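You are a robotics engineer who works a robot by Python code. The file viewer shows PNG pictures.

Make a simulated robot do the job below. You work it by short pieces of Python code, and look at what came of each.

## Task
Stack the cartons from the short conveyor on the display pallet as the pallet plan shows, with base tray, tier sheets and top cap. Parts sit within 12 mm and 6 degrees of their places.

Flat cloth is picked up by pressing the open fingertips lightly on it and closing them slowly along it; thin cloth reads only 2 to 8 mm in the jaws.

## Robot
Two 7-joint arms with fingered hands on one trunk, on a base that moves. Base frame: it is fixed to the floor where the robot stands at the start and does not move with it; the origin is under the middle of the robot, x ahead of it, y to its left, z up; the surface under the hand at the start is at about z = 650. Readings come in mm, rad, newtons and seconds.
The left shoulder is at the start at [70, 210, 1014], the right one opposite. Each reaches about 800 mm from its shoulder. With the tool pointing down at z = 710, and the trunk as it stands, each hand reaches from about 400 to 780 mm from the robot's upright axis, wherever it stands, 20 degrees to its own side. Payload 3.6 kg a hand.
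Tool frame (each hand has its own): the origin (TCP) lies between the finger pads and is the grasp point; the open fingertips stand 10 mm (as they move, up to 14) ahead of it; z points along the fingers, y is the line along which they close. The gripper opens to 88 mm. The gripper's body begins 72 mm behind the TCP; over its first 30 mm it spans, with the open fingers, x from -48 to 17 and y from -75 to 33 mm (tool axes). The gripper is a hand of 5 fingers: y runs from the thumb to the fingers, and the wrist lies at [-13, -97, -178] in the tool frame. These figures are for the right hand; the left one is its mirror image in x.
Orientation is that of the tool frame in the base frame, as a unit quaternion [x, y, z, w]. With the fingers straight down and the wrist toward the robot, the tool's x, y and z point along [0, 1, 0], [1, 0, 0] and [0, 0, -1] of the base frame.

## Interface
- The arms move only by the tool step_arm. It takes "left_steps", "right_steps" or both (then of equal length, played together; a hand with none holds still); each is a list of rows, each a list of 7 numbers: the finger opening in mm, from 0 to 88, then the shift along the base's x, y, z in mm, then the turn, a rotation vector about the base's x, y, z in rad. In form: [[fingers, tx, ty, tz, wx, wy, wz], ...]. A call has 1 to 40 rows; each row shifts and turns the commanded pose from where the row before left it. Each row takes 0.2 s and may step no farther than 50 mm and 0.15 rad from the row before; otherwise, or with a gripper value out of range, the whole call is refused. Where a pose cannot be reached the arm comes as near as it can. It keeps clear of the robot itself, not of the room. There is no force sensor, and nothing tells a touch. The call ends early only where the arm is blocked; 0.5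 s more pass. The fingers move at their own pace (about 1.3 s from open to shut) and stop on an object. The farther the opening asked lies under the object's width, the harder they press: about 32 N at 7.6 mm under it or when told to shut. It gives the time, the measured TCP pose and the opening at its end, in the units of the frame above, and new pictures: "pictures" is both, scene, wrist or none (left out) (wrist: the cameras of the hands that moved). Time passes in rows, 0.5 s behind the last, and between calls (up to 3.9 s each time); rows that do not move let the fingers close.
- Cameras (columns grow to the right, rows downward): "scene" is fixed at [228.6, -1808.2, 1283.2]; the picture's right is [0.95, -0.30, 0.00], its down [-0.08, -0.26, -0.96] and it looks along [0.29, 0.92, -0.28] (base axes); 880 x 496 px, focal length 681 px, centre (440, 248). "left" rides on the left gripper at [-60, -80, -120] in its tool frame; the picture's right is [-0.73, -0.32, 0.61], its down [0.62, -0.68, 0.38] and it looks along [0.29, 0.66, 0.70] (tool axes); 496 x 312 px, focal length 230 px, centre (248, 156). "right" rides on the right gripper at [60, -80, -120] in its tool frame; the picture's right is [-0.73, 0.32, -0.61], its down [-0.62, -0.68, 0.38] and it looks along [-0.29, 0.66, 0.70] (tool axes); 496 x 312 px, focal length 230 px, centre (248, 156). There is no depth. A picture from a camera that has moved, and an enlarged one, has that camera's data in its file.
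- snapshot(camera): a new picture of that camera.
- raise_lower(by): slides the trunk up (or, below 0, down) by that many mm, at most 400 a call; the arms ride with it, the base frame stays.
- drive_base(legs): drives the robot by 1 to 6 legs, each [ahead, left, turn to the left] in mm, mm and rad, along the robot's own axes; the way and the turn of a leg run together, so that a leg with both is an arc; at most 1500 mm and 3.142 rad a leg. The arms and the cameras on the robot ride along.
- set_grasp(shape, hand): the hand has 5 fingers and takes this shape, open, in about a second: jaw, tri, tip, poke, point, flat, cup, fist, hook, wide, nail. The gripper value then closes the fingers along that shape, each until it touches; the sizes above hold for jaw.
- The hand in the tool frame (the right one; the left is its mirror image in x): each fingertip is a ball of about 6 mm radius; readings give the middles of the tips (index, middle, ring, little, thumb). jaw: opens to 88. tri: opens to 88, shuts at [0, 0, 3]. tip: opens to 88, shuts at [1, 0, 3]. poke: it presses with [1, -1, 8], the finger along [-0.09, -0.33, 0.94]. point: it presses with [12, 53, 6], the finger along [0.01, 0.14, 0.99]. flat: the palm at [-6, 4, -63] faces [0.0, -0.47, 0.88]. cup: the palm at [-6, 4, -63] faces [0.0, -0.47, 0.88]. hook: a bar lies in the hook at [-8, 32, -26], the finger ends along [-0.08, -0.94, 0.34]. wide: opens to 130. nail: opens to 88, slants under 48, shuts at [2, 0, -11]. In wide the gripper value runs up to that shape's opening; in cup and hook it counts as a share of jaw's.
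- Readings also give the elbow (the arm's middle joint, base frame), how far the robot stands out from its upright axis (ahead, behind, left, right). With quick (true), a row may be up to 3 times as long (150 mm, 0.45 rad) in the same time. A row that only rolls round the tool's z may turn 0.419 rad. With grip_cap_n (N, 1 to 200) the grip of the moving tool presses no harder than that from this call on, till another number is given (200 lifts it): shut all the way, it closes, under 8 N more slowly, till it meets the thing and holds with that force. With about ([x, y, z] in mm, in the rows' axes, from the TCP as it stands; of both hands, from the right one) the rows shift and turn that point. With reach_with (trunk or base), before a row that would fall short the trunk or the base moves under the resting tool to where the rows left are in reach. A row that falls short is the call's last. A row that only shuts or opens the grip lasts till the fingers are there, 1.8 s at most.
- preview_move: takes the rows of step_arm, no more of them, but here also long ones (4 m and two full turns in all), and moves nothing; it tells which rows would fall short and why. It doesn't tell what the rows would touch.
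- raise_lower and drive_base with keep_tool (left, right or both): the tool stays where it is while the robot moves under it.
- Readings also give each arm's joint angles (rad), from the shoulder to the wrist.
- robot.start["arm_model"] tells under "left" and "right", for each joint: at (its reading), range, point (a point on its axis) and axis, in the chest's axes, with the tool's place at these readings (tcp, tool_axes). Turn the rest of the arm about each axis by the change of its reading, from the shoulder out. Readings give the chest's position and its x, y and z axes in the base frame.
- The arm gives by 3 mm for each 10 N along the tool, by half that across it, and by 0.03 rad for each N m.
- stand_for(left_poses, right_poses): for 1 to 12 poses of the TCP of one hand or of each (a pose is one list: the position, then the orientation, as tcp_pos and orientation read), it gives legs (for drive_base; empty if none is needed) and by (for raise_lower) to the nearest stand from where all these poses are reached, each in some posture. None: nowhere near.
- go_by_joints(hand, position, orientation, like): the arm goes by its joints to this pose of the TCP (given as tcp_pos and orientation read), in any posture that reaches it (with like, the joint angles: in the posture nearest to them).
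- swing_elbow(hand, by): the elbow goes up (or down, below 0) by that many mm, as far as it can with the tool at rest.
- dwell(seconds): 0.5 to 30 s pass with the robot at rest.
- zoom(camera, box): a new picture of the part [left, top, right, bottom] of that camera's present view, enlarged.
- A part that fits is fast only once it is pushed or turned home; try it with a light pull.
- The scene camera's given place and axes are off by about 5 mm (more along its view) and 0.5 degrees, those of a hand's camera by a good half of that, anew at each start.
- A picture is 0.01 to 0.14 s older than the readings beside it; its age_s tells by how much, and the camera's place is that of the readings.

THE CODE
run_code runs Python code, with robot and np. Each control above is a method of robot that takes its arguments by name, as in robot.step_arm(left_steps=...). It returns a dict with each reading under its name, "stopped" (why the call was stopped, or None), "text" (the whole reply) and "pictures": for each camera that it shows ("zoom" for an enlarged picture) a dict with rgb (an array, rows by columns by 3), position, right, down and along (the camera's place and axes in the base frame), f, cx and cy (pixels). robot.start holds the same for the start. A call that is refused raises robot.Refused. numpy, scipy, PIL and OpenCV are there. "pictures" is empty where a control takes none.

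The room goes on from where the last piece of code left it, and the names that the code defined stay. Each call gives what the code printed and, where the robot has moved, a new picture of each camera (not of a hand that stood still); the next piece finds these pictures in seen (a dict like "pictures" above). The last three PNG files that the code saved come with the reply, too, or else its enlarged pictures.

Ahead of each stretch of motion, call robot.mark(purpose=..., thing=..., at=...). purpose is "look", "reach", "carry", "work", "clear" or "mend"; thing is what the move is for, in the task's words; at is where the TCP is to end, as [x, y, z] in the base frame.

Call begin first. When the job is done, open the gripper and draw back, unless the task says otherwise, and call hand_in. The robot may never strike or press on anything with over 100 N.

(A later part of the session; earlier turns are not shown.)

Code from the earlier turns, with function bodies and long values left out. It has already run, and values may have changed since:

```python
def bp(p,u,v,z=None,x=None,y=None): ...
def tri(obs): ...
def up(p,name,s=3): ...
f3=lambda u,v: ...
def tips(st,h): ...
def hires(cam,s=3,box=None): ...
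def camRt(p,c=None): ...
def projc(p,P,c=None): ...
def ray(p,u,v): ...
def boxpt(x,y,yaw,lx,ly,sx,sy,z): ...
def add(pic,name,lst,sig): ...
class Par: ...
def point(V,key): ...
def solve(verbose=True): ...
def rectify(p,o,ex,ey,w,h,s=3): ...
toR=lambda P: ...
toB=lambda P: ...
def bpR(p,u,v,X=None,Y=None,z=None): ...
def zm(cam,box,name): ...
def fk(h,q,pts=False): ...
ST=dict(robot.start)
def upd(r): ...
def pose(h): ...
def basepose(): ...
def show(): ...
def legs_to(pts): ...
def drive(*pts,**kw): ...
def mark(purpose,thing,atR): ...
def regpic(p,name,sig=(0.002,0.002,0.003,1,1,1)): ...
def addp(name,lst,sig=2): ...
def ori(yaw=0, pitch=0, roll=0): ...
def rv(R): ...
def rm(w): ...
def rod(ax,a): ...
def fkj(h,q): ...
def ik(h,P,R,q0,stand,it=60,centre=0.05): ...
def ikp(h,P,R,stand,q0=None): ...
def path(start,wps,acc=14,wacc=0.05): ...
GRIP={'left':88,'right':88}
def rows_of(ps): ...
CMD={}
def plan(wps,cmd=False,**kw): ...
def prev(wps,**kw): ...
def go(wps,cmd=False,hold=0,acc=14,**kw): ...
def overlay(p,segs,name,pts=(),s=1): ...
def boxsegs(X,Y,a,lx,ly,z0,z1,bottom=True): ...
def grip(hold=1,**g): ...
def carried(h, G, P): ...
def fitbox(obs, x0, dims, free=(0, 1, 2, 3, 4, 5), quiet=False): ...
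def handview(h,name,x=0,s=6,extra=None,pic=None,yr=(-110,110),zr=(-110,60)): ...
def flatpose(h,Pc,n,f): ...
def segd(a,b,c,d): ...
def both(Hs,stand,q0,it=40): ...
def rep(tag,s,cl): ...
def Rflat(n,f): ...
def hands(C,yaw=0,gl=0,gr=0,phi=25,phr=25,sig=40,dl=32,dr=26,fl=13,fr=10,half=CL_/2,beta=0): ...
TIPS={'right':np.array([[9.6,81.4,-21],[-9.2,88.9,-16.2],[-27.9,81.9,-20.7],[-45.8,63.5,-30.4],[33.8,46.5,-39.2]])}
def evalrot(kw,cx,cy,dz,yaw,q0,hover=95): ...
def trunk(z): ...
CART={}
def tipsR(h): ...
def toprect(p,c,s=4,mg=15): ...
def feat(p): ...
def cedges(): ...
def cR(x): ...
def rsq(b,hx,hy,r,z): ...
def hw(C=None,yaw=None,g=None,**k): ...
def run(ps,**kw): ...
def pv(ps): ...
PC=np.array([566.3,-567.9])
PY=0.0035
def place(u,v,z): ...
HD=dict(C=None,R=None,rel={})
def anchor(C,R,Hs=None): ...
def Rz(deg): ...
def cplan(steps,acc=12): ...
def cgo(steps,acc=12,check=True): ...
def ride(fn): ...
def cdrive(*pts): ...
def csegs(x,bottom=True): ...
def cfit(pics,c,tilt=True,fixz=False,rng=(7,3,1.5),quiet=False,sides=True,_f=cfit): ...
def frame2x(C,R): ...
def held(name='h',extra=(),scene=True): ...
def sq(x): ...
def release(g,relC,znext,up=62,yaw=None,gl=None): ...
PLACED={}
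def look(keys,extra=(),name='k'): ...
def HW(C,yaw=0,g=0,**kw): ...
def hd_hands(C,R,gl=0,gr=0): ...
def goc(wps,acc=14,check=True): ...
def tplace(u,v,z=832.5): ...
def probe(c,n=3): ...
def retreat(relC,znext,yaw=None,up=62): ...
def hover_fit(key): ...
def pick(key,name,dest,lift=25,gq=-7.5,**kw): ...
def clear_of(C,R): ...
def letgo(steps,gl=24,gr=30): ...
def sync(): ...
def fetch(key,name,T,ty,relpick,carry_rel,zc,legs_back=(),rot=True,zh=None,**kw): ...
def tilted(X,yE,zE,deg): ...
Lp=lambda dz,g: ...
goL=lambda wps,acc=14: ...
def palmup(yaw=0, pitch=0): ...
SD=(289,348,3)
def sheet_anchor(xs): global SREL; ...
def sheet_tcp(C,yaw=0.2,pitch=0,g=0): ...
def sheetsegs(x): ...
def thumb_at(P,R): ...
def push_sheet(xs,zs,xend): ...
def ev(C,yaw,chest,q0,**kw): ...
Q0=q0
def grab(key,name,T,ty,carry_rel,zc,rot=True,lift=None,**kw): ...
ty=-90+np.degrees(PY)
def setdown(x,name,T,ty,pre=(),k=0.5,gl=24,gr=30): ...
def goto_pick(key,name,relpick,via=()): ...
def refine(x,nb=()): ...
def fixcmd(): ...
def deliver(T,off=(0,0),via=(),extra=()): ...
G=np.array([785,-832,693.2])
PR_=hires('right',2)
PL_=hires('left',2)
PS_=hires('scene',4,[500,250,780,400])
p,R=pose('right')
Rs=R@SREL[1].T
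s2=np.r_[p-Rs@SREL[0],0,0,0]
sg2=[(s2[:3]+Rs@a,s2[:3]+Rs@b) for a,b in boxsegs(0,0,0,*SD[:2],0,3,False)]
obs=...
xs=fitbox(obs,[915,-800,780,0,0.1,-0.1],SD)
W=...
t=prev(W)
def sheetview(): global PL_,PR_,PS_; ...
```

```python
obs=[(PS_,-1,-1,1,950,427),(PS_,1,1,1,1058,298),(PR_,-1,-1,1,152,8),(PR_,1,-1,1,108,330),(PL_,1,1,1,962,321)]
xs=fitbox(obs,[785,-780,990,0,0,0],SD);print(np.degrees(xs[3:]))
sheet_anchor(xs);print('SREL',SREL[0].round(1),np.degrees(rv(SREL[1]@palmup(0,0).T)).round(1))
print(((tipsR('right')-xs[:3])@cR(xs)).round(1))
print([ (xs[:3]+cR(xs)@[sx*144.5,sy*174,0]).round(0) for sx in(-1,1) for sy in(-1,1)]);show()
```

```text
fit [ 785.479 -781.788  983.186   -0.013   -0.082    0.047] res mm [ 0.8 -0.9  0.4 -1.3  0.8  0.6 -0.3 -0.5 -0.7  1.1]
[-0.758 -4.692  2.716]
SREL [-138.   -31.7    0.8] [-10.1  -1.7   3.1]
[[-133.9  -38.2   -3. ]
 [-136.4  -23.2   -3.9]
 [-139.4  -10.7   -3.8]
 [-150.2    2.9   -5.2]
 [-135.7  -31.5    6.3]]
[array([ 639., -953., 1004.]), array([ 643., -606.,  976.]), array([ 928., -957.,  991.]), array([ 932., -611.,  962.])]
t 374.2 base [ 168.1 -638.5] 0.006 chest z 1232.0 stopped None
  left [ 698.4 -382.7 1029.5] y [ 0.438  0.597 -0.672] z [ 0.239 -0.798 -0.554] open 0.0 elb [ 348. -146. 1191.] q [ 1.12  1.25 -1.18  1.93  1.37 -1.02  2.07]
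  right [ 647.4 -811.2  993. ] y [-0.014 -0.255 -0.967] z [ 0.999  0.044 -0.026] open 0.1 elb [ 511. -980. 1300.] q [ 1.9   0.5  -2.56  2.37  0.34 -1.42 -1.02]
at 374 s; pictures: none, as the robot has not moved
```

```python
mark('carry','tier sheet',[401,-599,923])
drive((-110,-424,0));show();sync();print(ST['right_fingertips'])
PR_=hires('right',2);PL_=hires('left',2);PS_=hires('scene',4,[300,140,580,320])
p,R=pose('right');Rs=R@SREL[1].T;C=p-Rs@SREL[0];print('sheet by hand',C.round(1),np.degrees(rv(Rs)).round(1))
sg2=[(C+Rs@a,C+Rs@b) for a,b in boxsegs(0,0,0,*SD[:2],0,3,False)]
overlay(PR_,sg2,'b.png');overlay(PL_,sg2,'a.png');overlay(PS_,sg2,'s.png')
```

```text
t 376.9 base [-108.6 -423.1] -0.001 chest z 1232.5 stopped None
  left [ 423.9 -169.3 1030.8] y [ 0.443  0.594 -0.672] z [ 0.234 -0.799 -0.553] open 0.0 elb [  75.   68. 1189.] q [ 1.12  1.26 -1.18  1.93  1.37 -1.02  2.07]
  right [ 368.9 -598.6  992.6] y [-0.015 -0.255 -0.967] z [ 0.999  0.04  -0.026] open 0.1 elb [ 230. -770. 1297.] q [ 1.9   0.5  -2.55  2.37  0.34 -1.42 -1.02]
[[5.1, 4.2, 3.5], [-10.1, 3.2, 1.5], [-22.2, 1.7, -0.6], [-35.7, -0.5, -10.4], [0.2, -4.4, 1.7]]
sheet by hand [ 507.1 -569.6  982.9] [-4.7  2.7 -1. ]
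at 377 s; pictures: scene, right, left, b.png, a.png, s.png
```

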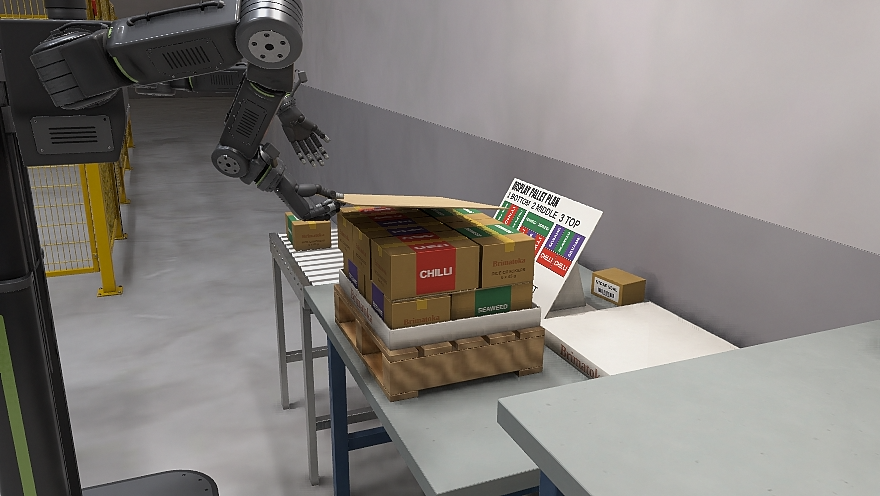

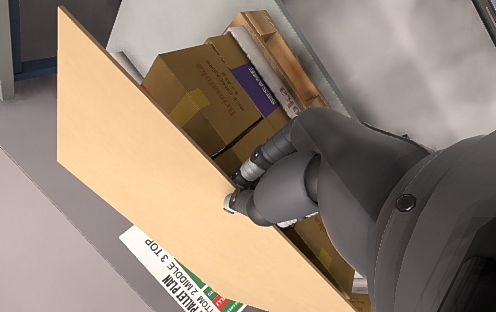

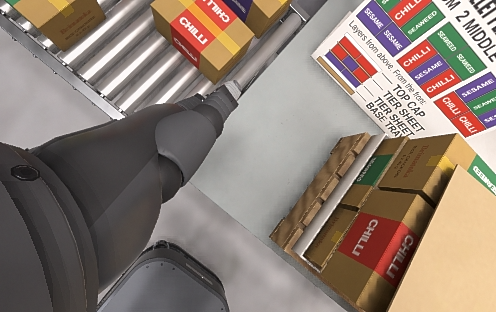

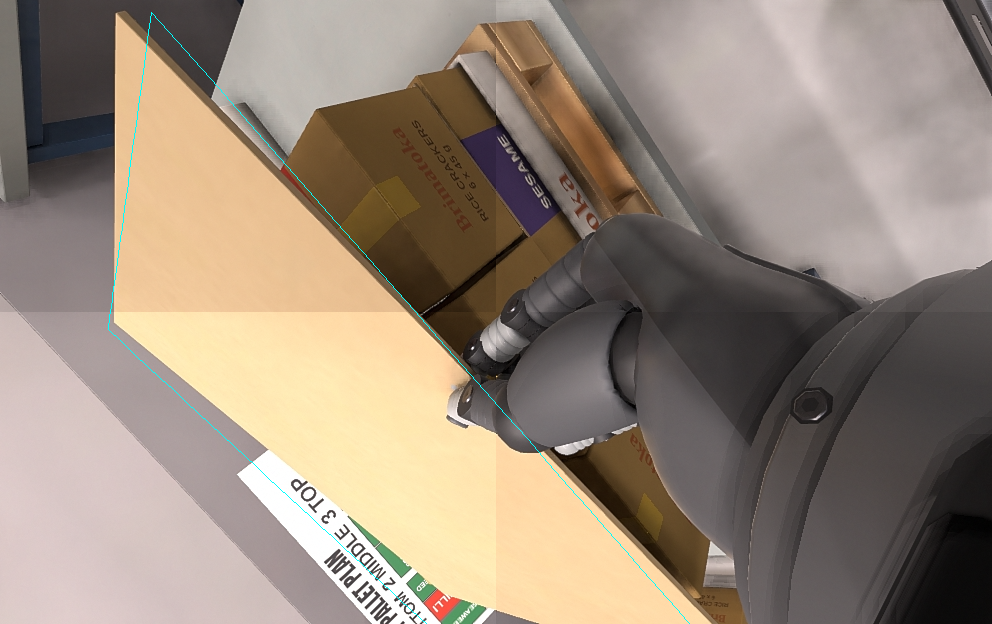

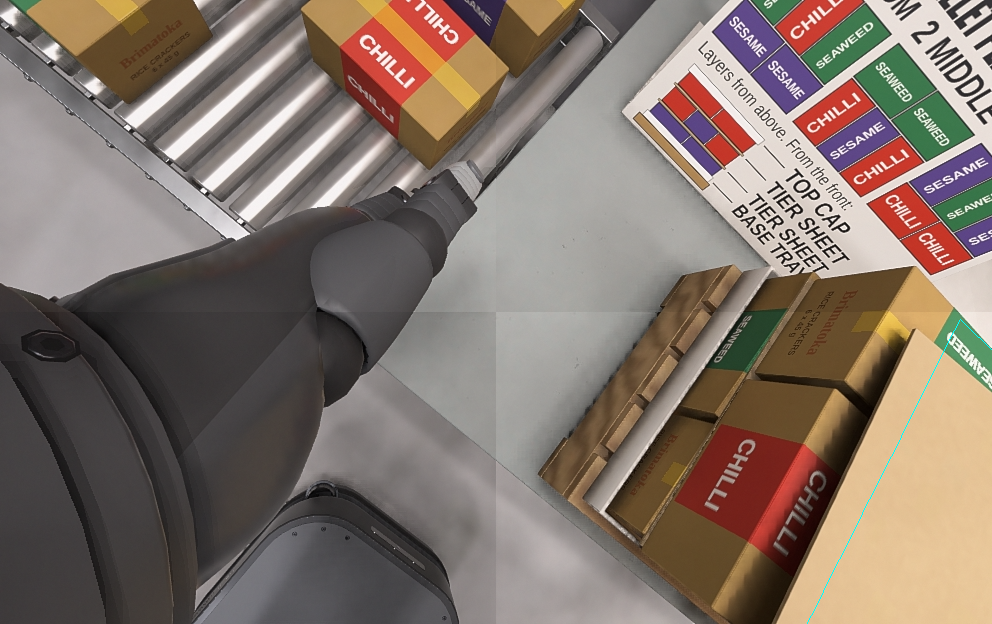

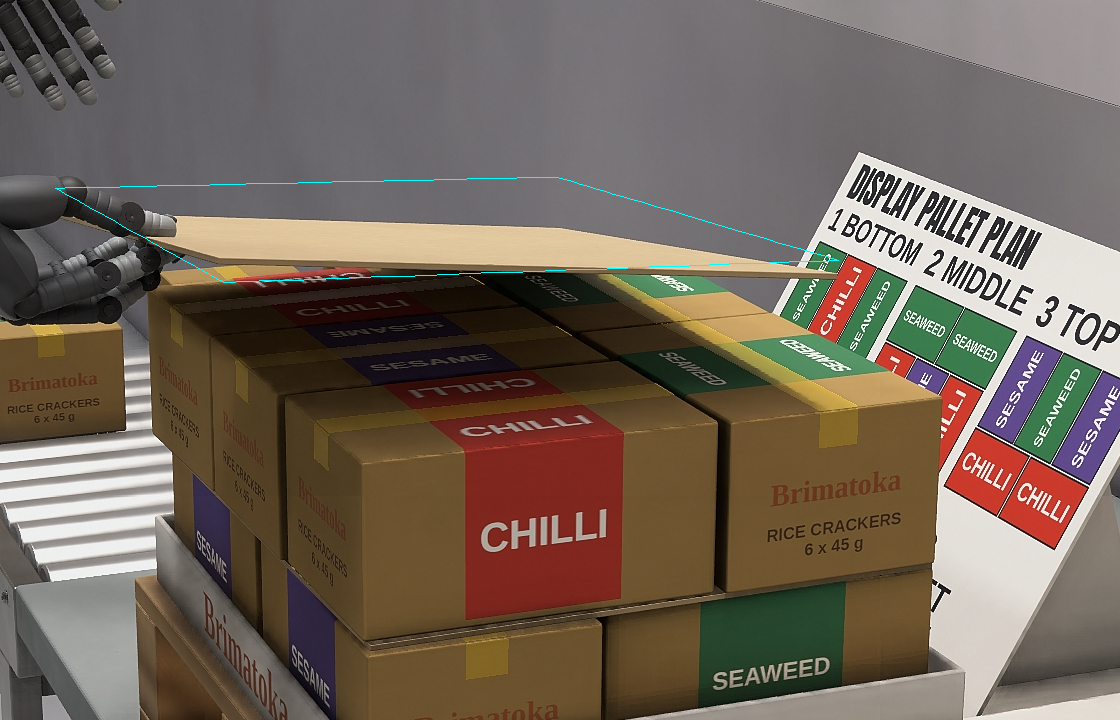

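```python
obs=[(PS_,-1,-1,1,215,259),(PS_,1,-1,1,838,275),(PS_,1,1,1,560,228),(PR_,-1,-1,1,116,12),(PR_,1,-1,1,114,321),(PL_,1,1,1,915,329)]
xs=fitbox(obs,[507,-569,975,0,0,0],SD);print(np.degrees(xs[3:]))
sheet_anchor(xs);print('SREL',SREL[0].round(1),np.degrees(rv(SREL[1]@palmup(0,0).T)).round(1))
print(((tipsR('right')-xs[:3])@cR(xs)).round(1))
print([ (xs[:3]+cR(xs)@[sx*144.5,sy*174,0]).round(0) for sx in(-1,1) for sy in(-1,1)])
ZS=921.3
W=[dict(right=sheet_tcp([536,-567.5,ZS+24],pitch=-2),v=22,r=10),dict(right=sheet_tcp([539,-567.5,ZS+0.5],pitch=-2),v=9)]
print(W[-1]['right'][0]);prev(W)
```

```text
fit [ 505.119 -572.181  973.516   -0.029   -0.148    0.105] res mm [ 1.2 -0.1 -1.4 -0.1 -0.6  0.9  0.1  0.2 -0.2 -0.3  0.6 -0.2]
[-1.661 -8.48   6.012]
SREL [-136.4  -31.8    0.7] [-6.3 -5.1  3.4]
[[-132.3  -37.1   -2.6]
 [-135.2  -22.    -3.5]
 [-138.1  -10.    -3.6]
 [-148.8    3.    -3.7]
 [-135.1  -31.4    5.2]]
[array([ 358., -739., 1014.]), array([ 365., -395.,  962.]), array([ 645., -749.,  985.]), array([ 652., -405.,  933.])]
[ 402.784 -599.782  927.226]
7 rows: every row is in reach
right fingertips at the last pose, as now bent (base frame): [[460.0, -566.0, 924.0], [456.0, -552.0, 923.0], [452.0, -540.0, 923.0], [440.0, -529.0, 923.0], [457.0, -561.0, 932.0]]
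at 377 s; pictures: scene
```

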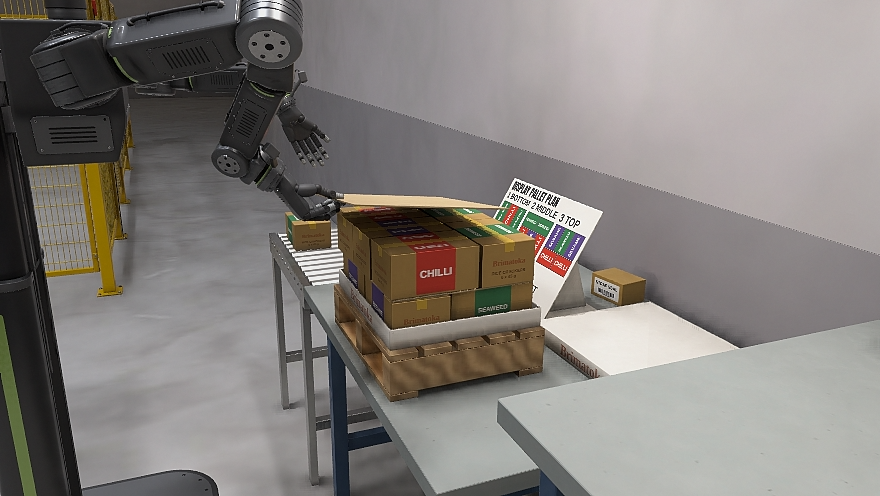

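```python
W=[dict(right=sheet_tcp([535,-567.5,ZS+27],pitch=-0.5),v=20,r=10),dict(right=sheet_tcp([539,-567.5,ZS-0.5],pitch=-0.7),v=9)]
print(W[-1]['right'][0]);t=prev(W)
assert t.startswith('every')
go(W)
p,R=pose('right')
grip(right=22,grip_cap_n=20)
PR_=hires('right',2);PL_=hires('left',2);PS_=hires('scene',4,[300,140,580,320])
sg2=sheetsegs(np.r_[539,-567.5,ZS,PY,0,0])
overlay(PR_,sg2,'b.png');overlay(PL_,sg2,'a.png');overlay(PS_,sg2,'s.png')
```

```text
[ 402.696 -599.782  923.134]
7 rows: every row is in reach
right fingertips at the last pose, as now bent (base frame): [[460.0, -566.0, 920.0], [456.0, -552.0, 919.0], [452.0, -540.0, 919.0], [440.0, -529.0, 919.0], [456.0, -561.0, 928.0]]
  right rows 7 at [ 404.1 -599.   924.1] off [1.4 0.8 1. ] [ 0.004 -0.001 -0.002] open 0.1
  right open 22.6 [[5.8, 16.7, 3.5], [-8.5, 16.9, 2.2], [-22.6, 17.5, 0.1], [-36.4, 19.0, -10.4], [0.3, -17.4, 2.4]] [ 403.9 -598.8  924. ]
at 380 s; pictures: scene, right, b.png, a.png, s.png
```

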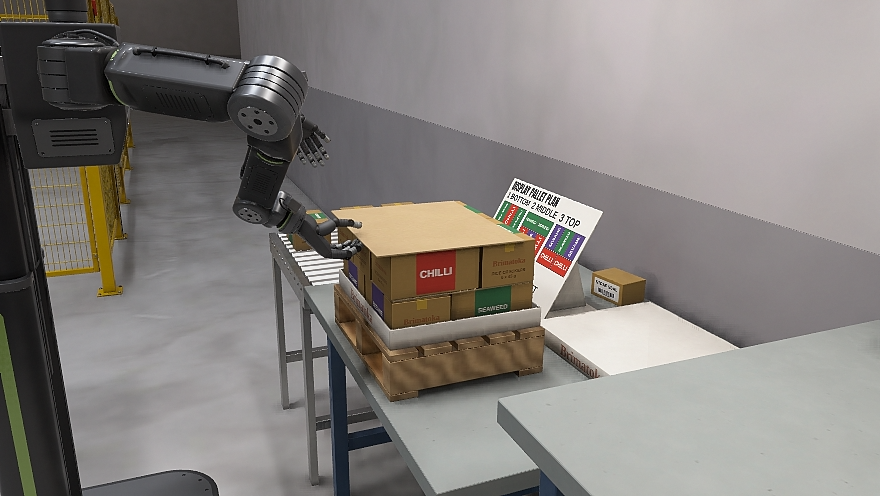

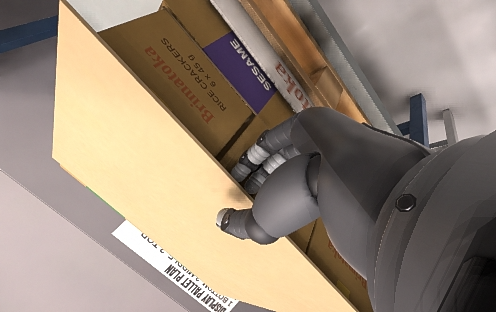

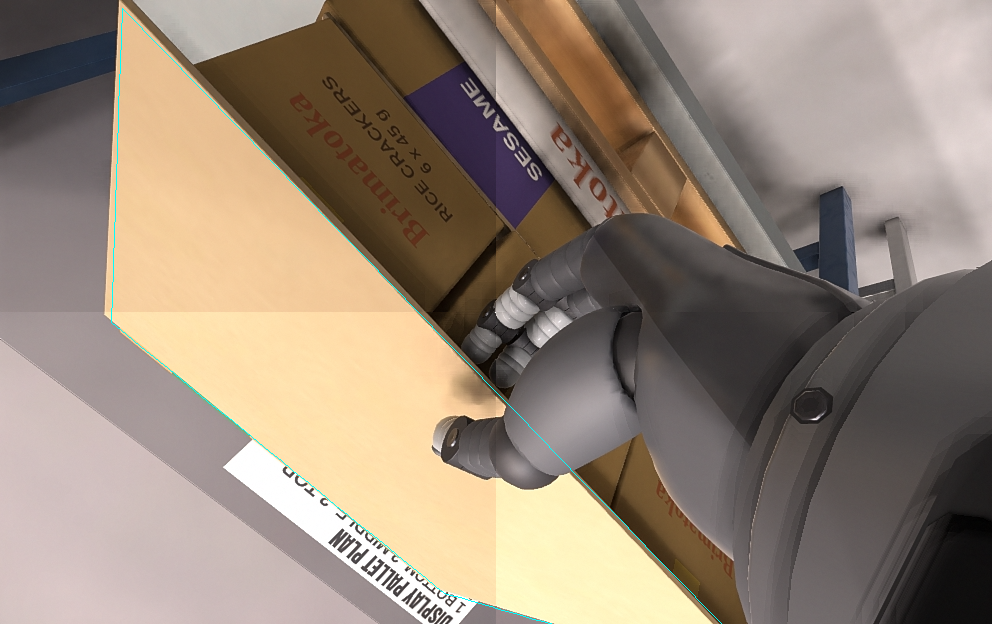

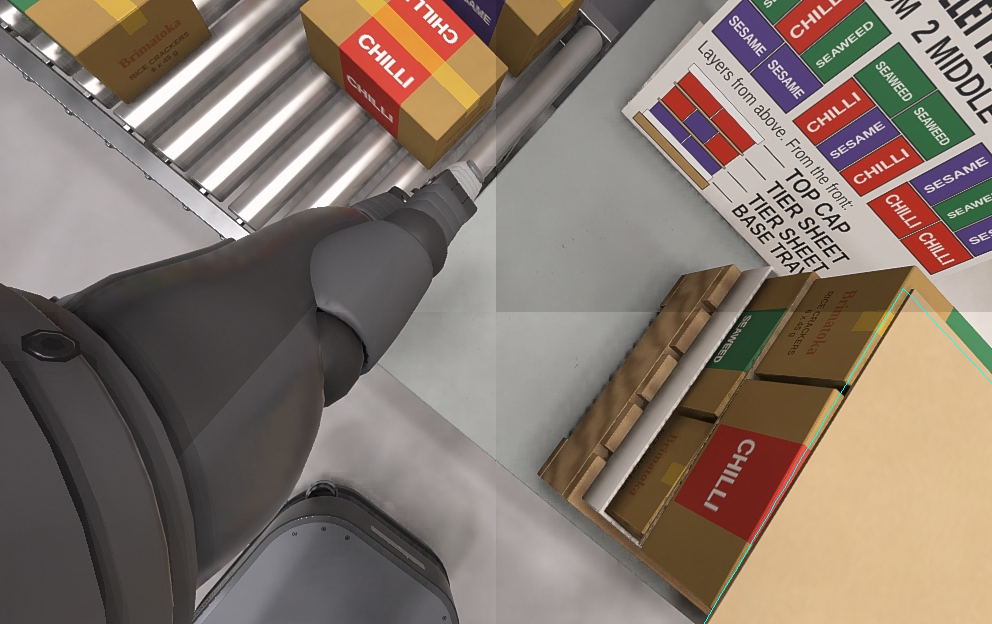

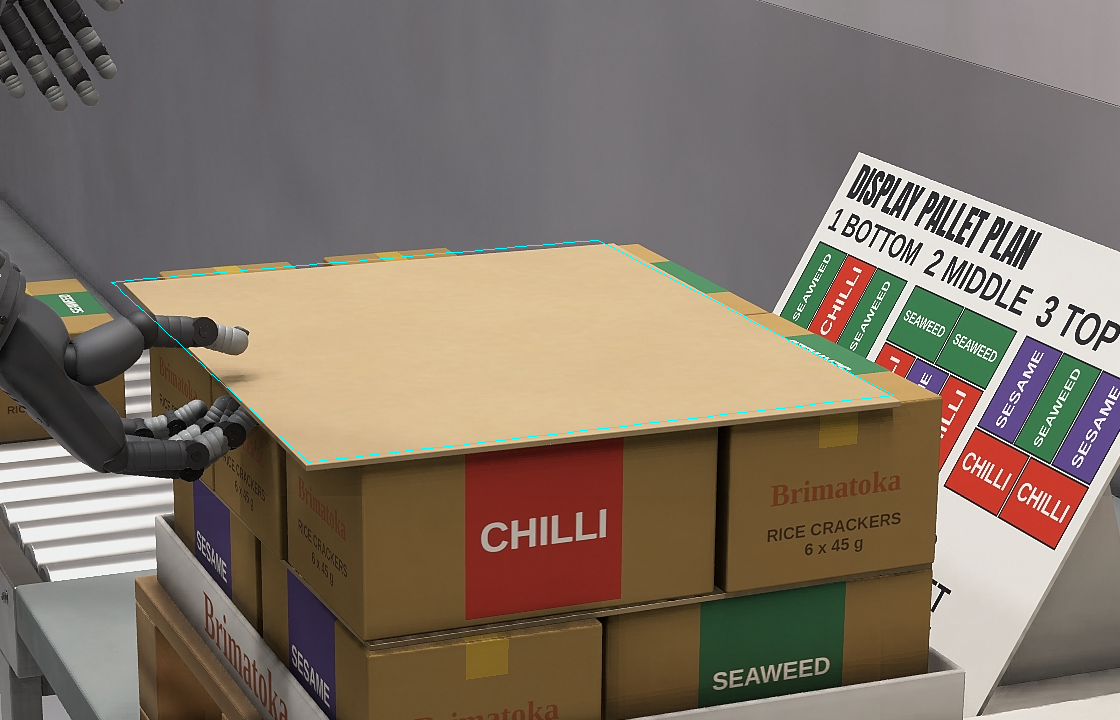

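```python
obs=[(PS_,-1,-1,1,303,465),(PS_,1,-1,1,901,404),(PS_,1,1,1,608,244),(PR_,1,-1,1,105,315),(PR_,-1,-1,1,120,0),(PL_,1,1,1,914,289)]
xs=fitbox(obs,[539,-569,ZS,0,0,0],SD,free=(0,1,3));print(np.degrees(xs[3]))
sync();push_sheet(xs,ZS,419.5)
PR_=hires('right',2);PL_=hires('left',2);PS_=hires('scene',4,[300,140,580,320])
S2=sheetsegs(np.r_[PC,ZS,PY,0,0])
overlay(PR_,S2,'b.png');overlay(PL_,S2,'a.png');overlay(PS_,S2,'s.png')
```

```text
fit [ 540.568 -571.429  921.3     -0.018    0.       0.   ] res mm [ 0.9 -0.4 -1.6 -1.8  1.9 -0.9 -1.3  0.6 -0.  -0.3 -1.5  0.5]
-1.003202843734405
  right rows 12 at [ 404.2 -580.3  907.1] off [-0.9 -1.7 -1.1] [-0.001  0.004  0.002] open 23.6
thumb [ 412.1 -580.   922.8]
at 383 s; pictures: scene, right, b.png, a.png, s.png
```

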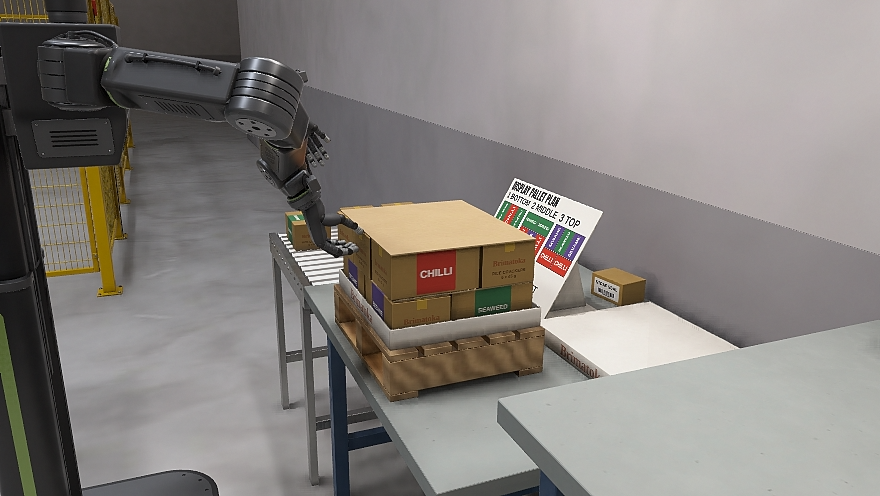

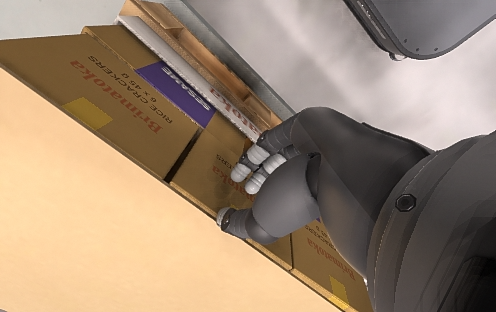

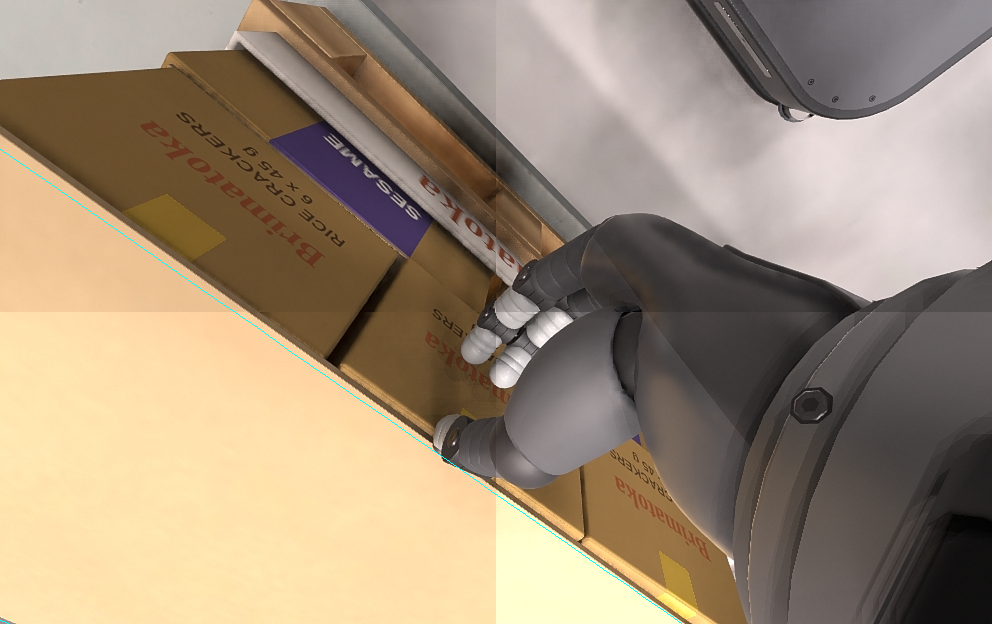

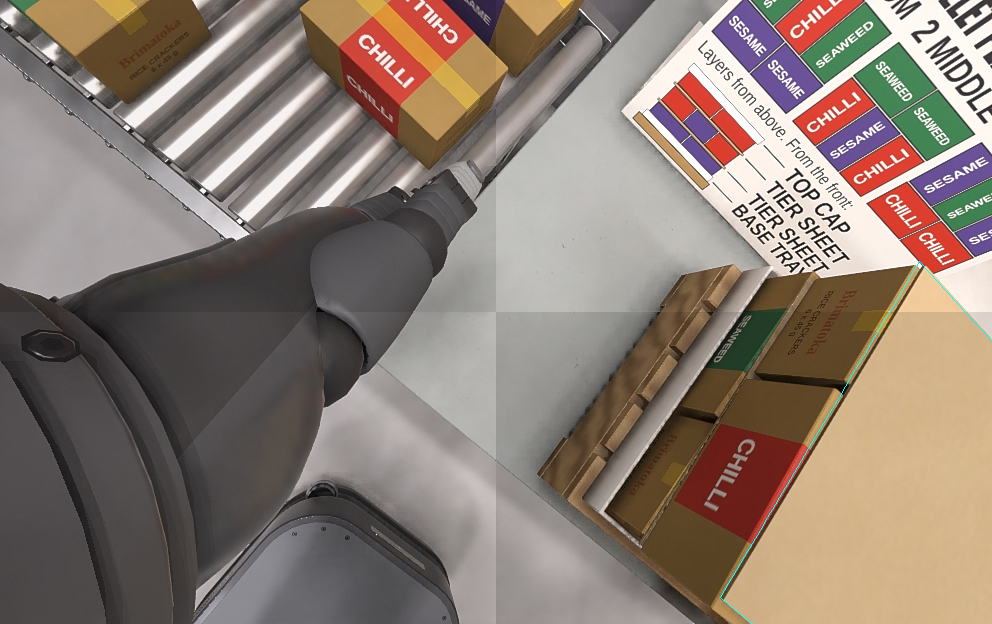

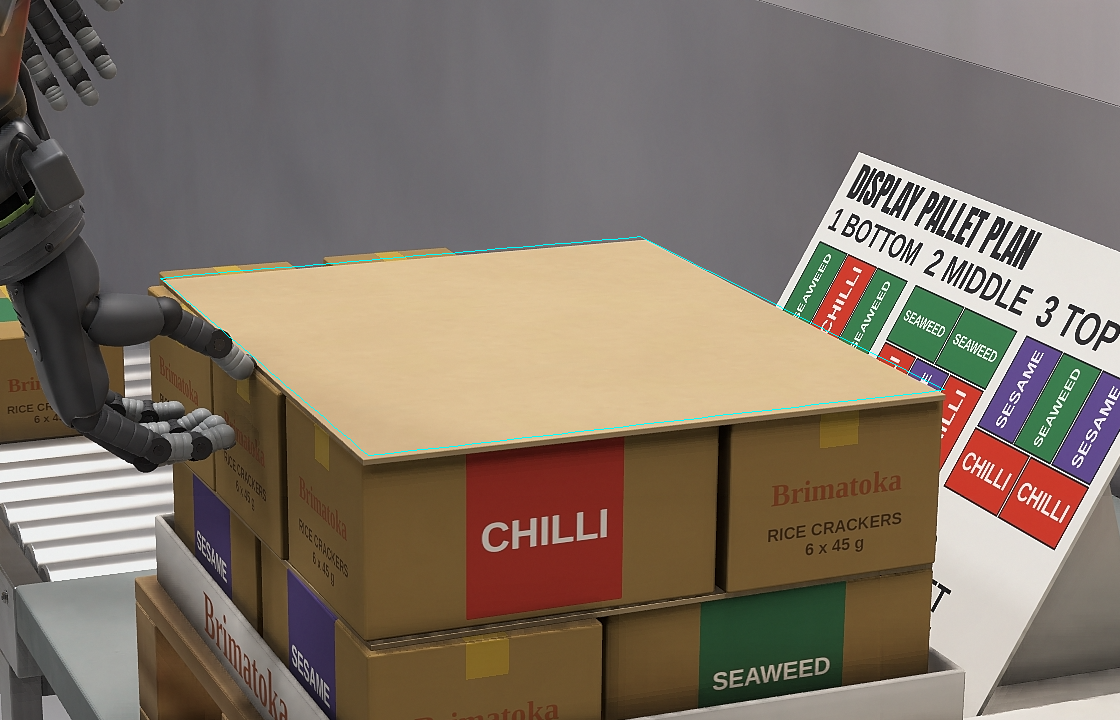

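```python
Z3=1008.7
for ch,nm,C,yaw,kw in[(1140,'P0',[722,30,735],0,dict(phi=35,phr=30)),(1120,'P0',[722,30,735],0,dict(phi=35,phr=30)),(1140,'P0hi',[700,30,913],0,{}),
   (1310,'rotlow',[465,-70,Z3],-90,dict(phi=35,phr=30)),(1310,'rothi',[465,-70,Z3+103],-90,dict(phi=35,phr=30)),(1310,'rothi',[465,-70,Z3+103],-90,{}),
   (1310,'G0',[480,60,735],0,{}),(1310,'R0',[560,60,735],0,{}),(1310,'R0',[578,60,735],0,{}),(1280,'R0',[578,60,735],0,{}),(1310,'R0',[578,30,735],0,dict(phi=25,phr=18)),
   (1310,'unrot',[560,-60,Z3+103],0,{}),(1280,'unrot',[580,-60,Z3+103],0,{}),(1310,'hover',[700,30,1075],0,{})]:
    rep('%d %s %s'%(ch,nm,C),*ev(C,yaw,ch,Q0,**kw))
```

```text
1140 P0 [722, 30, 735] l e0/0.00 m0.59 [ 1.2  0.2 -1.7  0.6  1.6 -0.5  1.8] elb[ 351.  240. 1024.] | r e0/0.00 m0.47 [ 1.3  0.1 -2.1  0.5  1.6 -0.6 -0.7] elb[ 360. -207. 1043.] cl 238
1120 P0 [722, 30, 735] l e0/0.00 m0.64 [ 1.2  0.2 -1.7  0.7  1.5 -0.5  1.9] elb[ 354.  255. 1017.] | r e0/0.00 m0.44 [ 1.4  0.1 -2.1  0.7  1.6 -0.7 -0.6] elb[ 365. -222. 1043.] cl 238
1140 P0hi [700, 30, 913] l e0/0.00 m0.53 [ 1.5  0.4 -1.7  1.1  1.5 -0.9  2.2] elb[ 359.  310. 1129.] | r e0/0.00 m0.40 [ 1.7  0.3 -2.   0.9  1.8 -1.  -0.8] elb[ 370. -263. 1167.] cl 244
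1310 rotlow [465, -70, 1008.7] l e0/0.00 m0.29 [ 1.4  0.2 -1.8  1.   2.3 -1.1  0.4] elb[ 370.  240. 1263.] | r e0/0.00 m0.23 [ 1.9 -0.1 -2.3  2.   1.8 -1.2  2.1] elb[ 356. -147. 1399.] cl 186
1310 rothi [465, -70, 1111.7] l e0/0.00 m0.23 [ 1.7  0.2 -1.9  1.1  2.4 -1.2  0.5] elb[ 372.  253. 1335.] | r e0/0.00 m0.26 [ 2.3 -0.1 -2.2  2.1  2.2 -1.2  1.9] elb[ 300. -150. 1503.] cl 189
1310 rothi [465, -70, 1111.7] l e0/0.00 m0.22 [ 1.7  0.2 -2.   1.1  2.5 -1.2  0.5] elb[ 372.  236. 1350.] | r e0/0.00 m0.32 [ 2.3  0.  -2.2  2.2  2.  -1.1  1.9] elb[ 303. -198. 1509.] cl 209
1310 G0 [480, 60, 735] l e0/0.00 m0.39 [ 0.5  0.6 -1.4  1.3  0.4 -0.5  2.6] elb[ 213.  351. 1078.] | r e0/0.00 m0.40 [ 1.   0.3 -2.2  1.2  0.7 -0.7  0.2] elb[ 320. -273. 1145.] cl 244
1310 R0 [560, 60, 735] l e0/0.00 m0.40 [ 0.9  0.4 -1.8  1.   0.8 -0.3  2.6] elb[ 290.  301. 1117.] | r e0/0.00 m0.40 [ 1.   0.1 -2.2  0.8  1.2 -0.5 -0.3] elb[ 323. -220. 1138.] cl 244
1310 R0 [578, 60, 735] l e0/0.00 m0.46 [ 1.   0.3 -2.   0.9  1.  -0.2  2.5] elb[ 306.  279. 1128.] | r e0/0.00 m0.40 [ 1.   0.  -2.2  0.6  1.4 -0.5 -0.5] elb[ 318. -199. 1131.] cl 244
1280 R0 [578, 60, 735] l e0/0.00 m0.40 [ 1.   0.4 -1.9  1.   0.9 -0.3  2.6] elb[ 305.  308. 1110.] | r e0/0.00 m0.40 [ 1.1  0.1 -2.2  0.8  1.3 -0.6 -0.3] elb[ 335. -228. 1129.] cl 244
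1310 R0 [578, 30, 735] l e0/0.00 m0.56 [ 1.   0.2 -2.   0.7  1.4 -0.3  2.2] elb[ 314.  247. 1130.] | r e0/0.00 m0.40 [ 1.   0.1 -2.2  0.6  1.6 -0.5 -0.7] elb[ 320. -217. 1134.] cl 243
1310 unrot [560, -60, 1111.7] l e0/0.00 m0.17 [ 1.6  0.5 -1.6  1.8  1.1 -1.1  2.8] elb[ 353.  325. 1306.] | r e0/0.00 m0.40 [ 2.   0.8 -2.2  1.8  1.6 -1.  -0.4] elb[ 284. -415. 1390.] cl 244
1280 unrot [580, -60, 1111.7] l e0/0.00 m0.23 [ 1.7  0.4 -1.7  1.7  1.3 -1.1  2.8] elb[ 355.  317. 1310.] | r e0/0.00 m0.39 [ 2.   0.8 -2.2  1.7  1.7 -1.  -0.5] elb[ 288. -403. 1377.] cl 244
1310 hover [700, 30, 1075] l e0/0.00 m0.54 [ 1.5  0.4 -1.7  1.1  1.5 -0.9  2.2] elb[ 359.  310. 1295.] | r e0/0.00 m0.40 [ 1.7  0.3 -2.   0.9  1.8 -1.  -0.8] elb[ 370. -262. 1332.] cl 244
at 383 s; pictures: none, as the robot has not moved
```

```python
kwP=dict(phi=35,phr=30)
b,a=basepose();H=HW([b[0]+700,b[1]+50,1005],0,14,**kwP);p0,R0=pose('right');sync()
Rm_=rm(0.35*rv(H['right'][1]@R0.T))@R0
W=[dict(right=(p0+[-28,0,6],R0,22),v=22,r=14),dict(right=([388,-545,1000],Rm_,22),r=60),dict(right=(H['right'][0],H['right'][1],22),left=(H['left'][0],H['left'][1],0))]
GRIP['right']=22;GRIP['left']=0
ps=plan(W);tp=np.array(ST['right_fingertips'])
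print([( (q['right'][0]+tp@q['right'][1].T)[:,0].max().round(0),(q['right'][0]+tp@q['right'][1].T)[:,2].min().round(0)) for q in ps])
assert pv(ps)
mark('clear','tier sheet',H['right'][0])
run(ps,grip_cap_n=20)
c=CART['FP0'];mark('reach','SESAME carton',HW(c[:3])['right'][0])
upd(robot.set_grasp(shape='flat',hand='right'));GRIP['right']=0;sync();HD['C']=None
cdrive((c[0]-722,c[1]-30,0));trunk(1135)
hover_fit('FP0');show()
```

```text
[(np.float64(412.0), np.float64(890.0)), (np.float64(403.0), np.float64(892.0)), (np.float64(387.0), np.float64(897.0)), (np.float64(386.0), np.float64(908.0)), (np.float64(388.0), np.float64(924.0)), (np.float64(390.0), np.float64(941.0)), (np.float64(392.0), np.float64(959.0)), (np.float64(397.0), np.float64(973.0)), (np.float64(410.0), np.float64(980.0)), (np.float64(430.0), np.float64(982.0)), (np.float64(452.0), np.float64(981.0)), (np.float64(473.0), np.float64(981.0)), (np.float64(495.0), np.float64(980.0)), (np.float64(515.0), np.float64(980.0)), (np.float64(536.0), np.float64(980.0)), (np.float64(556.0), np.float64(980.0)), (np.float64(572.0), np.float64(980.0)), (np.float64(581.0), np.float64(980.0)), (np.float64(585.0), np.float64(980.0))]
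  rows 18 l off [ 0.1 -0.3  2.3] [ 0.002  0.003 -0.   ] q[ 1.3  0.6 -1.2  1.3  1.1 -1.   2.1] r off [-0.1 -0.7 -0.4] [ 0.001  0.005 -0.002] q[ 1.6  0.4 -1.7  1.2  1.3 -1.1 -0.4]
  base [95.3 16.7] -0.003 None took 3.3 s
chest 1135.9 None
cfit [818.2  45.7 736.3] yaw -1.30 tilt [-0.  0.] n [50, 83] med 0.70
  was [818.3  47.9 735.3] -0.55
t 393.1 base [95.3 16.7] -0.003 chest z 1135.9 stopped None
  left [780.3 113.6 931.5] y [ 0.501  0.592 -0.632] z [ 0.274 -0.801 -0.533] open 0.0 elb [ 431.  371. 1062.] q [ 1.26  0.56 -1.23  1.33  1.13 -1.05  2.13]
  right [ 753.4 -111.2  896.2] y [ 0.441  0.789 -0.428] z [ 0.232 -0.561 -0.795] open 80.5 elb [ 461. -284. 1131.] q [ 1.56  0.4  -1.73  1.23  1.26 -1.1  -0.38]
at 393 s; pictures: scene, right, left, 1047_zoom.png, 1048_zoom.png, 1049_zoom.png
```

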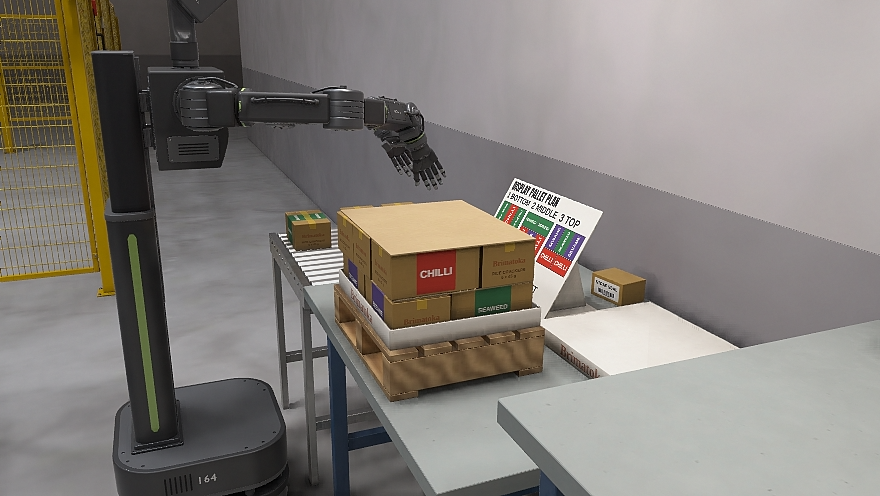

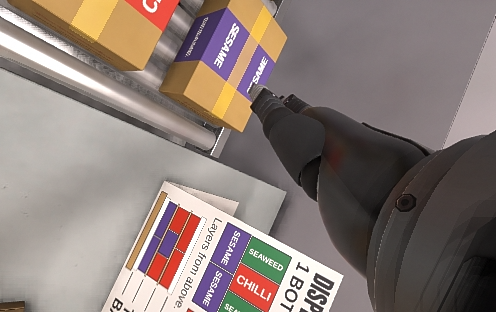

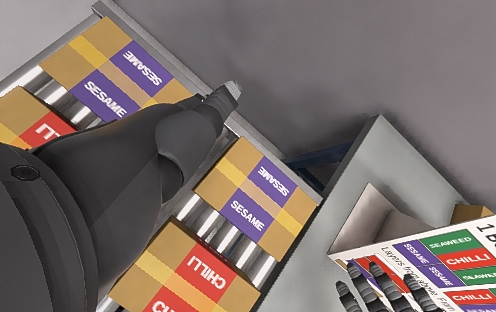

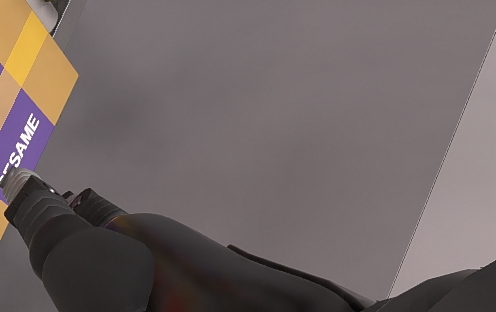

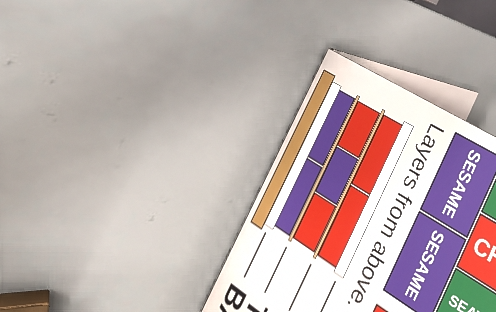

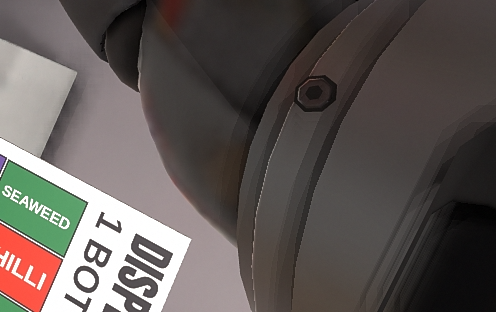

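```python
print((np.array(ST['right_fingertips'])-TIPS['right']).round(1))
assert np.abs(np.array(ST['right_fingertips'])-TIPS['right']).max()<4
def ctrunk(z):
    p0=np.mean([pose(h)[0] for h in CMD],0);trunk(z);d=np.array([0,0,(np.mean([pose(h)[0] for h in CMD],0)-p0)[2]])
    for h in CMD: CMD[h]=(CMD[h][0]+d,CMD[h][1])
    if HD['C'] is not None: HD['C']=HD['C']+d
T=place(59.5,116,Z3)
grab('FP0','SESAME carton',T,ty,(465,-70),895,lift=830,**kwP)
ctrunk(1305)
x,PL_,PR_=deliver(T,(-3,0),via=[(95,-300,0)],extra=S2)
def refine(x,nb=()):
    global PS_
    PS_=hires('scene',4,[320,90,560,300])
    for pics in([PR_],[PL_,PR_,PS_]):
        print([p['cam'] for p in pics]);xx=cfit(pics,x,rng=(7,4,2,1.5))
    for k in nb:
        for p in(PL_,PR_): print(k,p['cam'],end=' ');cfit([p],PLACED[k],tilt=False,fixz=True,rng=(6,3,2))
    overlay(PS_,csegs(xx,True),'s.png');return xx
xx=refine(x)
```

```text
[[ 0.4 -0.8 -0.6]
 [ 1.1  0.3  0.2]
 [ 0.7  0.6  0. ]
 [ 0.2 -0.8 -0.7]
 [-0.1  0.4 -1.1]]
  rows 11 l off [ 0.9  5.2 -3. ] [0.014 0.003 0.008] q[ 1.1  0.2 -1.3  0.7  1.1 -0.7  1.8] r off [-0.8 -2.8 -2.7] [-0.004  0.002 -0.001] q[ 1.2  0.2 -1.7  0.7  1.2 -0.8 -0.6]
  took 2.7 s
  rows 20 l off [ 6.4  0.2 -2.4] [ 0.    -0.022  0.012] q[ 1.4  0.3 -1.5  1.2  2.  -1.3  0.6] r off [-6.   1.6 -4.9] [ 0.005  0.021 -0.004] q[ 2.  -0.  -2.2  2.   1.9 -1.3  2. ]
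  took 4.7 s
chest 1303.0 None
cfit [ 558.   -51.7 1060.7] yaw -90.71 tilt [ 0.2 -5.1] n [52] med 0.27
  base [ 161.1 -384.7] 0.009 None took 3.9 s
  cmd shift [ 0.9 -1.9  0. ]
cfit [ 626.9 -451.2 1062.2] yaw -92.35 tilt [-0.2 -2.7] n [43, 52] med 0.76
cfit [ 624.9 -452.  1060. ] yaw -91.59 tilt [-1.2 -4.1] n [52] med 0.19
cmd [ 627.9 -451.1 1066.8] [-89.31   0.     0.  ]
  left tips in carton frame [[23.8, 89.6, -18.3], [12.7, 92.0, -36.0], [-6.4, 91.2, -40.0], [-33.2, 88.8, -34.1], [21.4, 82.7, 27.1]] give [ 0.3 -0.8  0.1  0.   0. ]
  right tips in carton frame [[-17.1, -91.7, -32.7], [4.4, -92.4, -31.5], [16.0, -97.1, -17.5], [22.0, -109.8, 8.5], [-56.9, -101.6, -12.0]] give [ 0.6  0.6 -0.3 -0.2 -1.2]
target [ 625.394 -451.692 1008.7  ]
['right']
cfit [ 628.3 -452.6 1061.1] yaw -93.13 tilt [-1.8 -2.1] n [52] med 0.32
['left', 'right', 'scene']
cfit [ 626.9 -451.2 1062.2] yaw -92.32 tilt [-0.2 -2.7] n [43, 52, 15] med 0.80
at 407 s; pictures: scene, right, left, h.png, s.png
```

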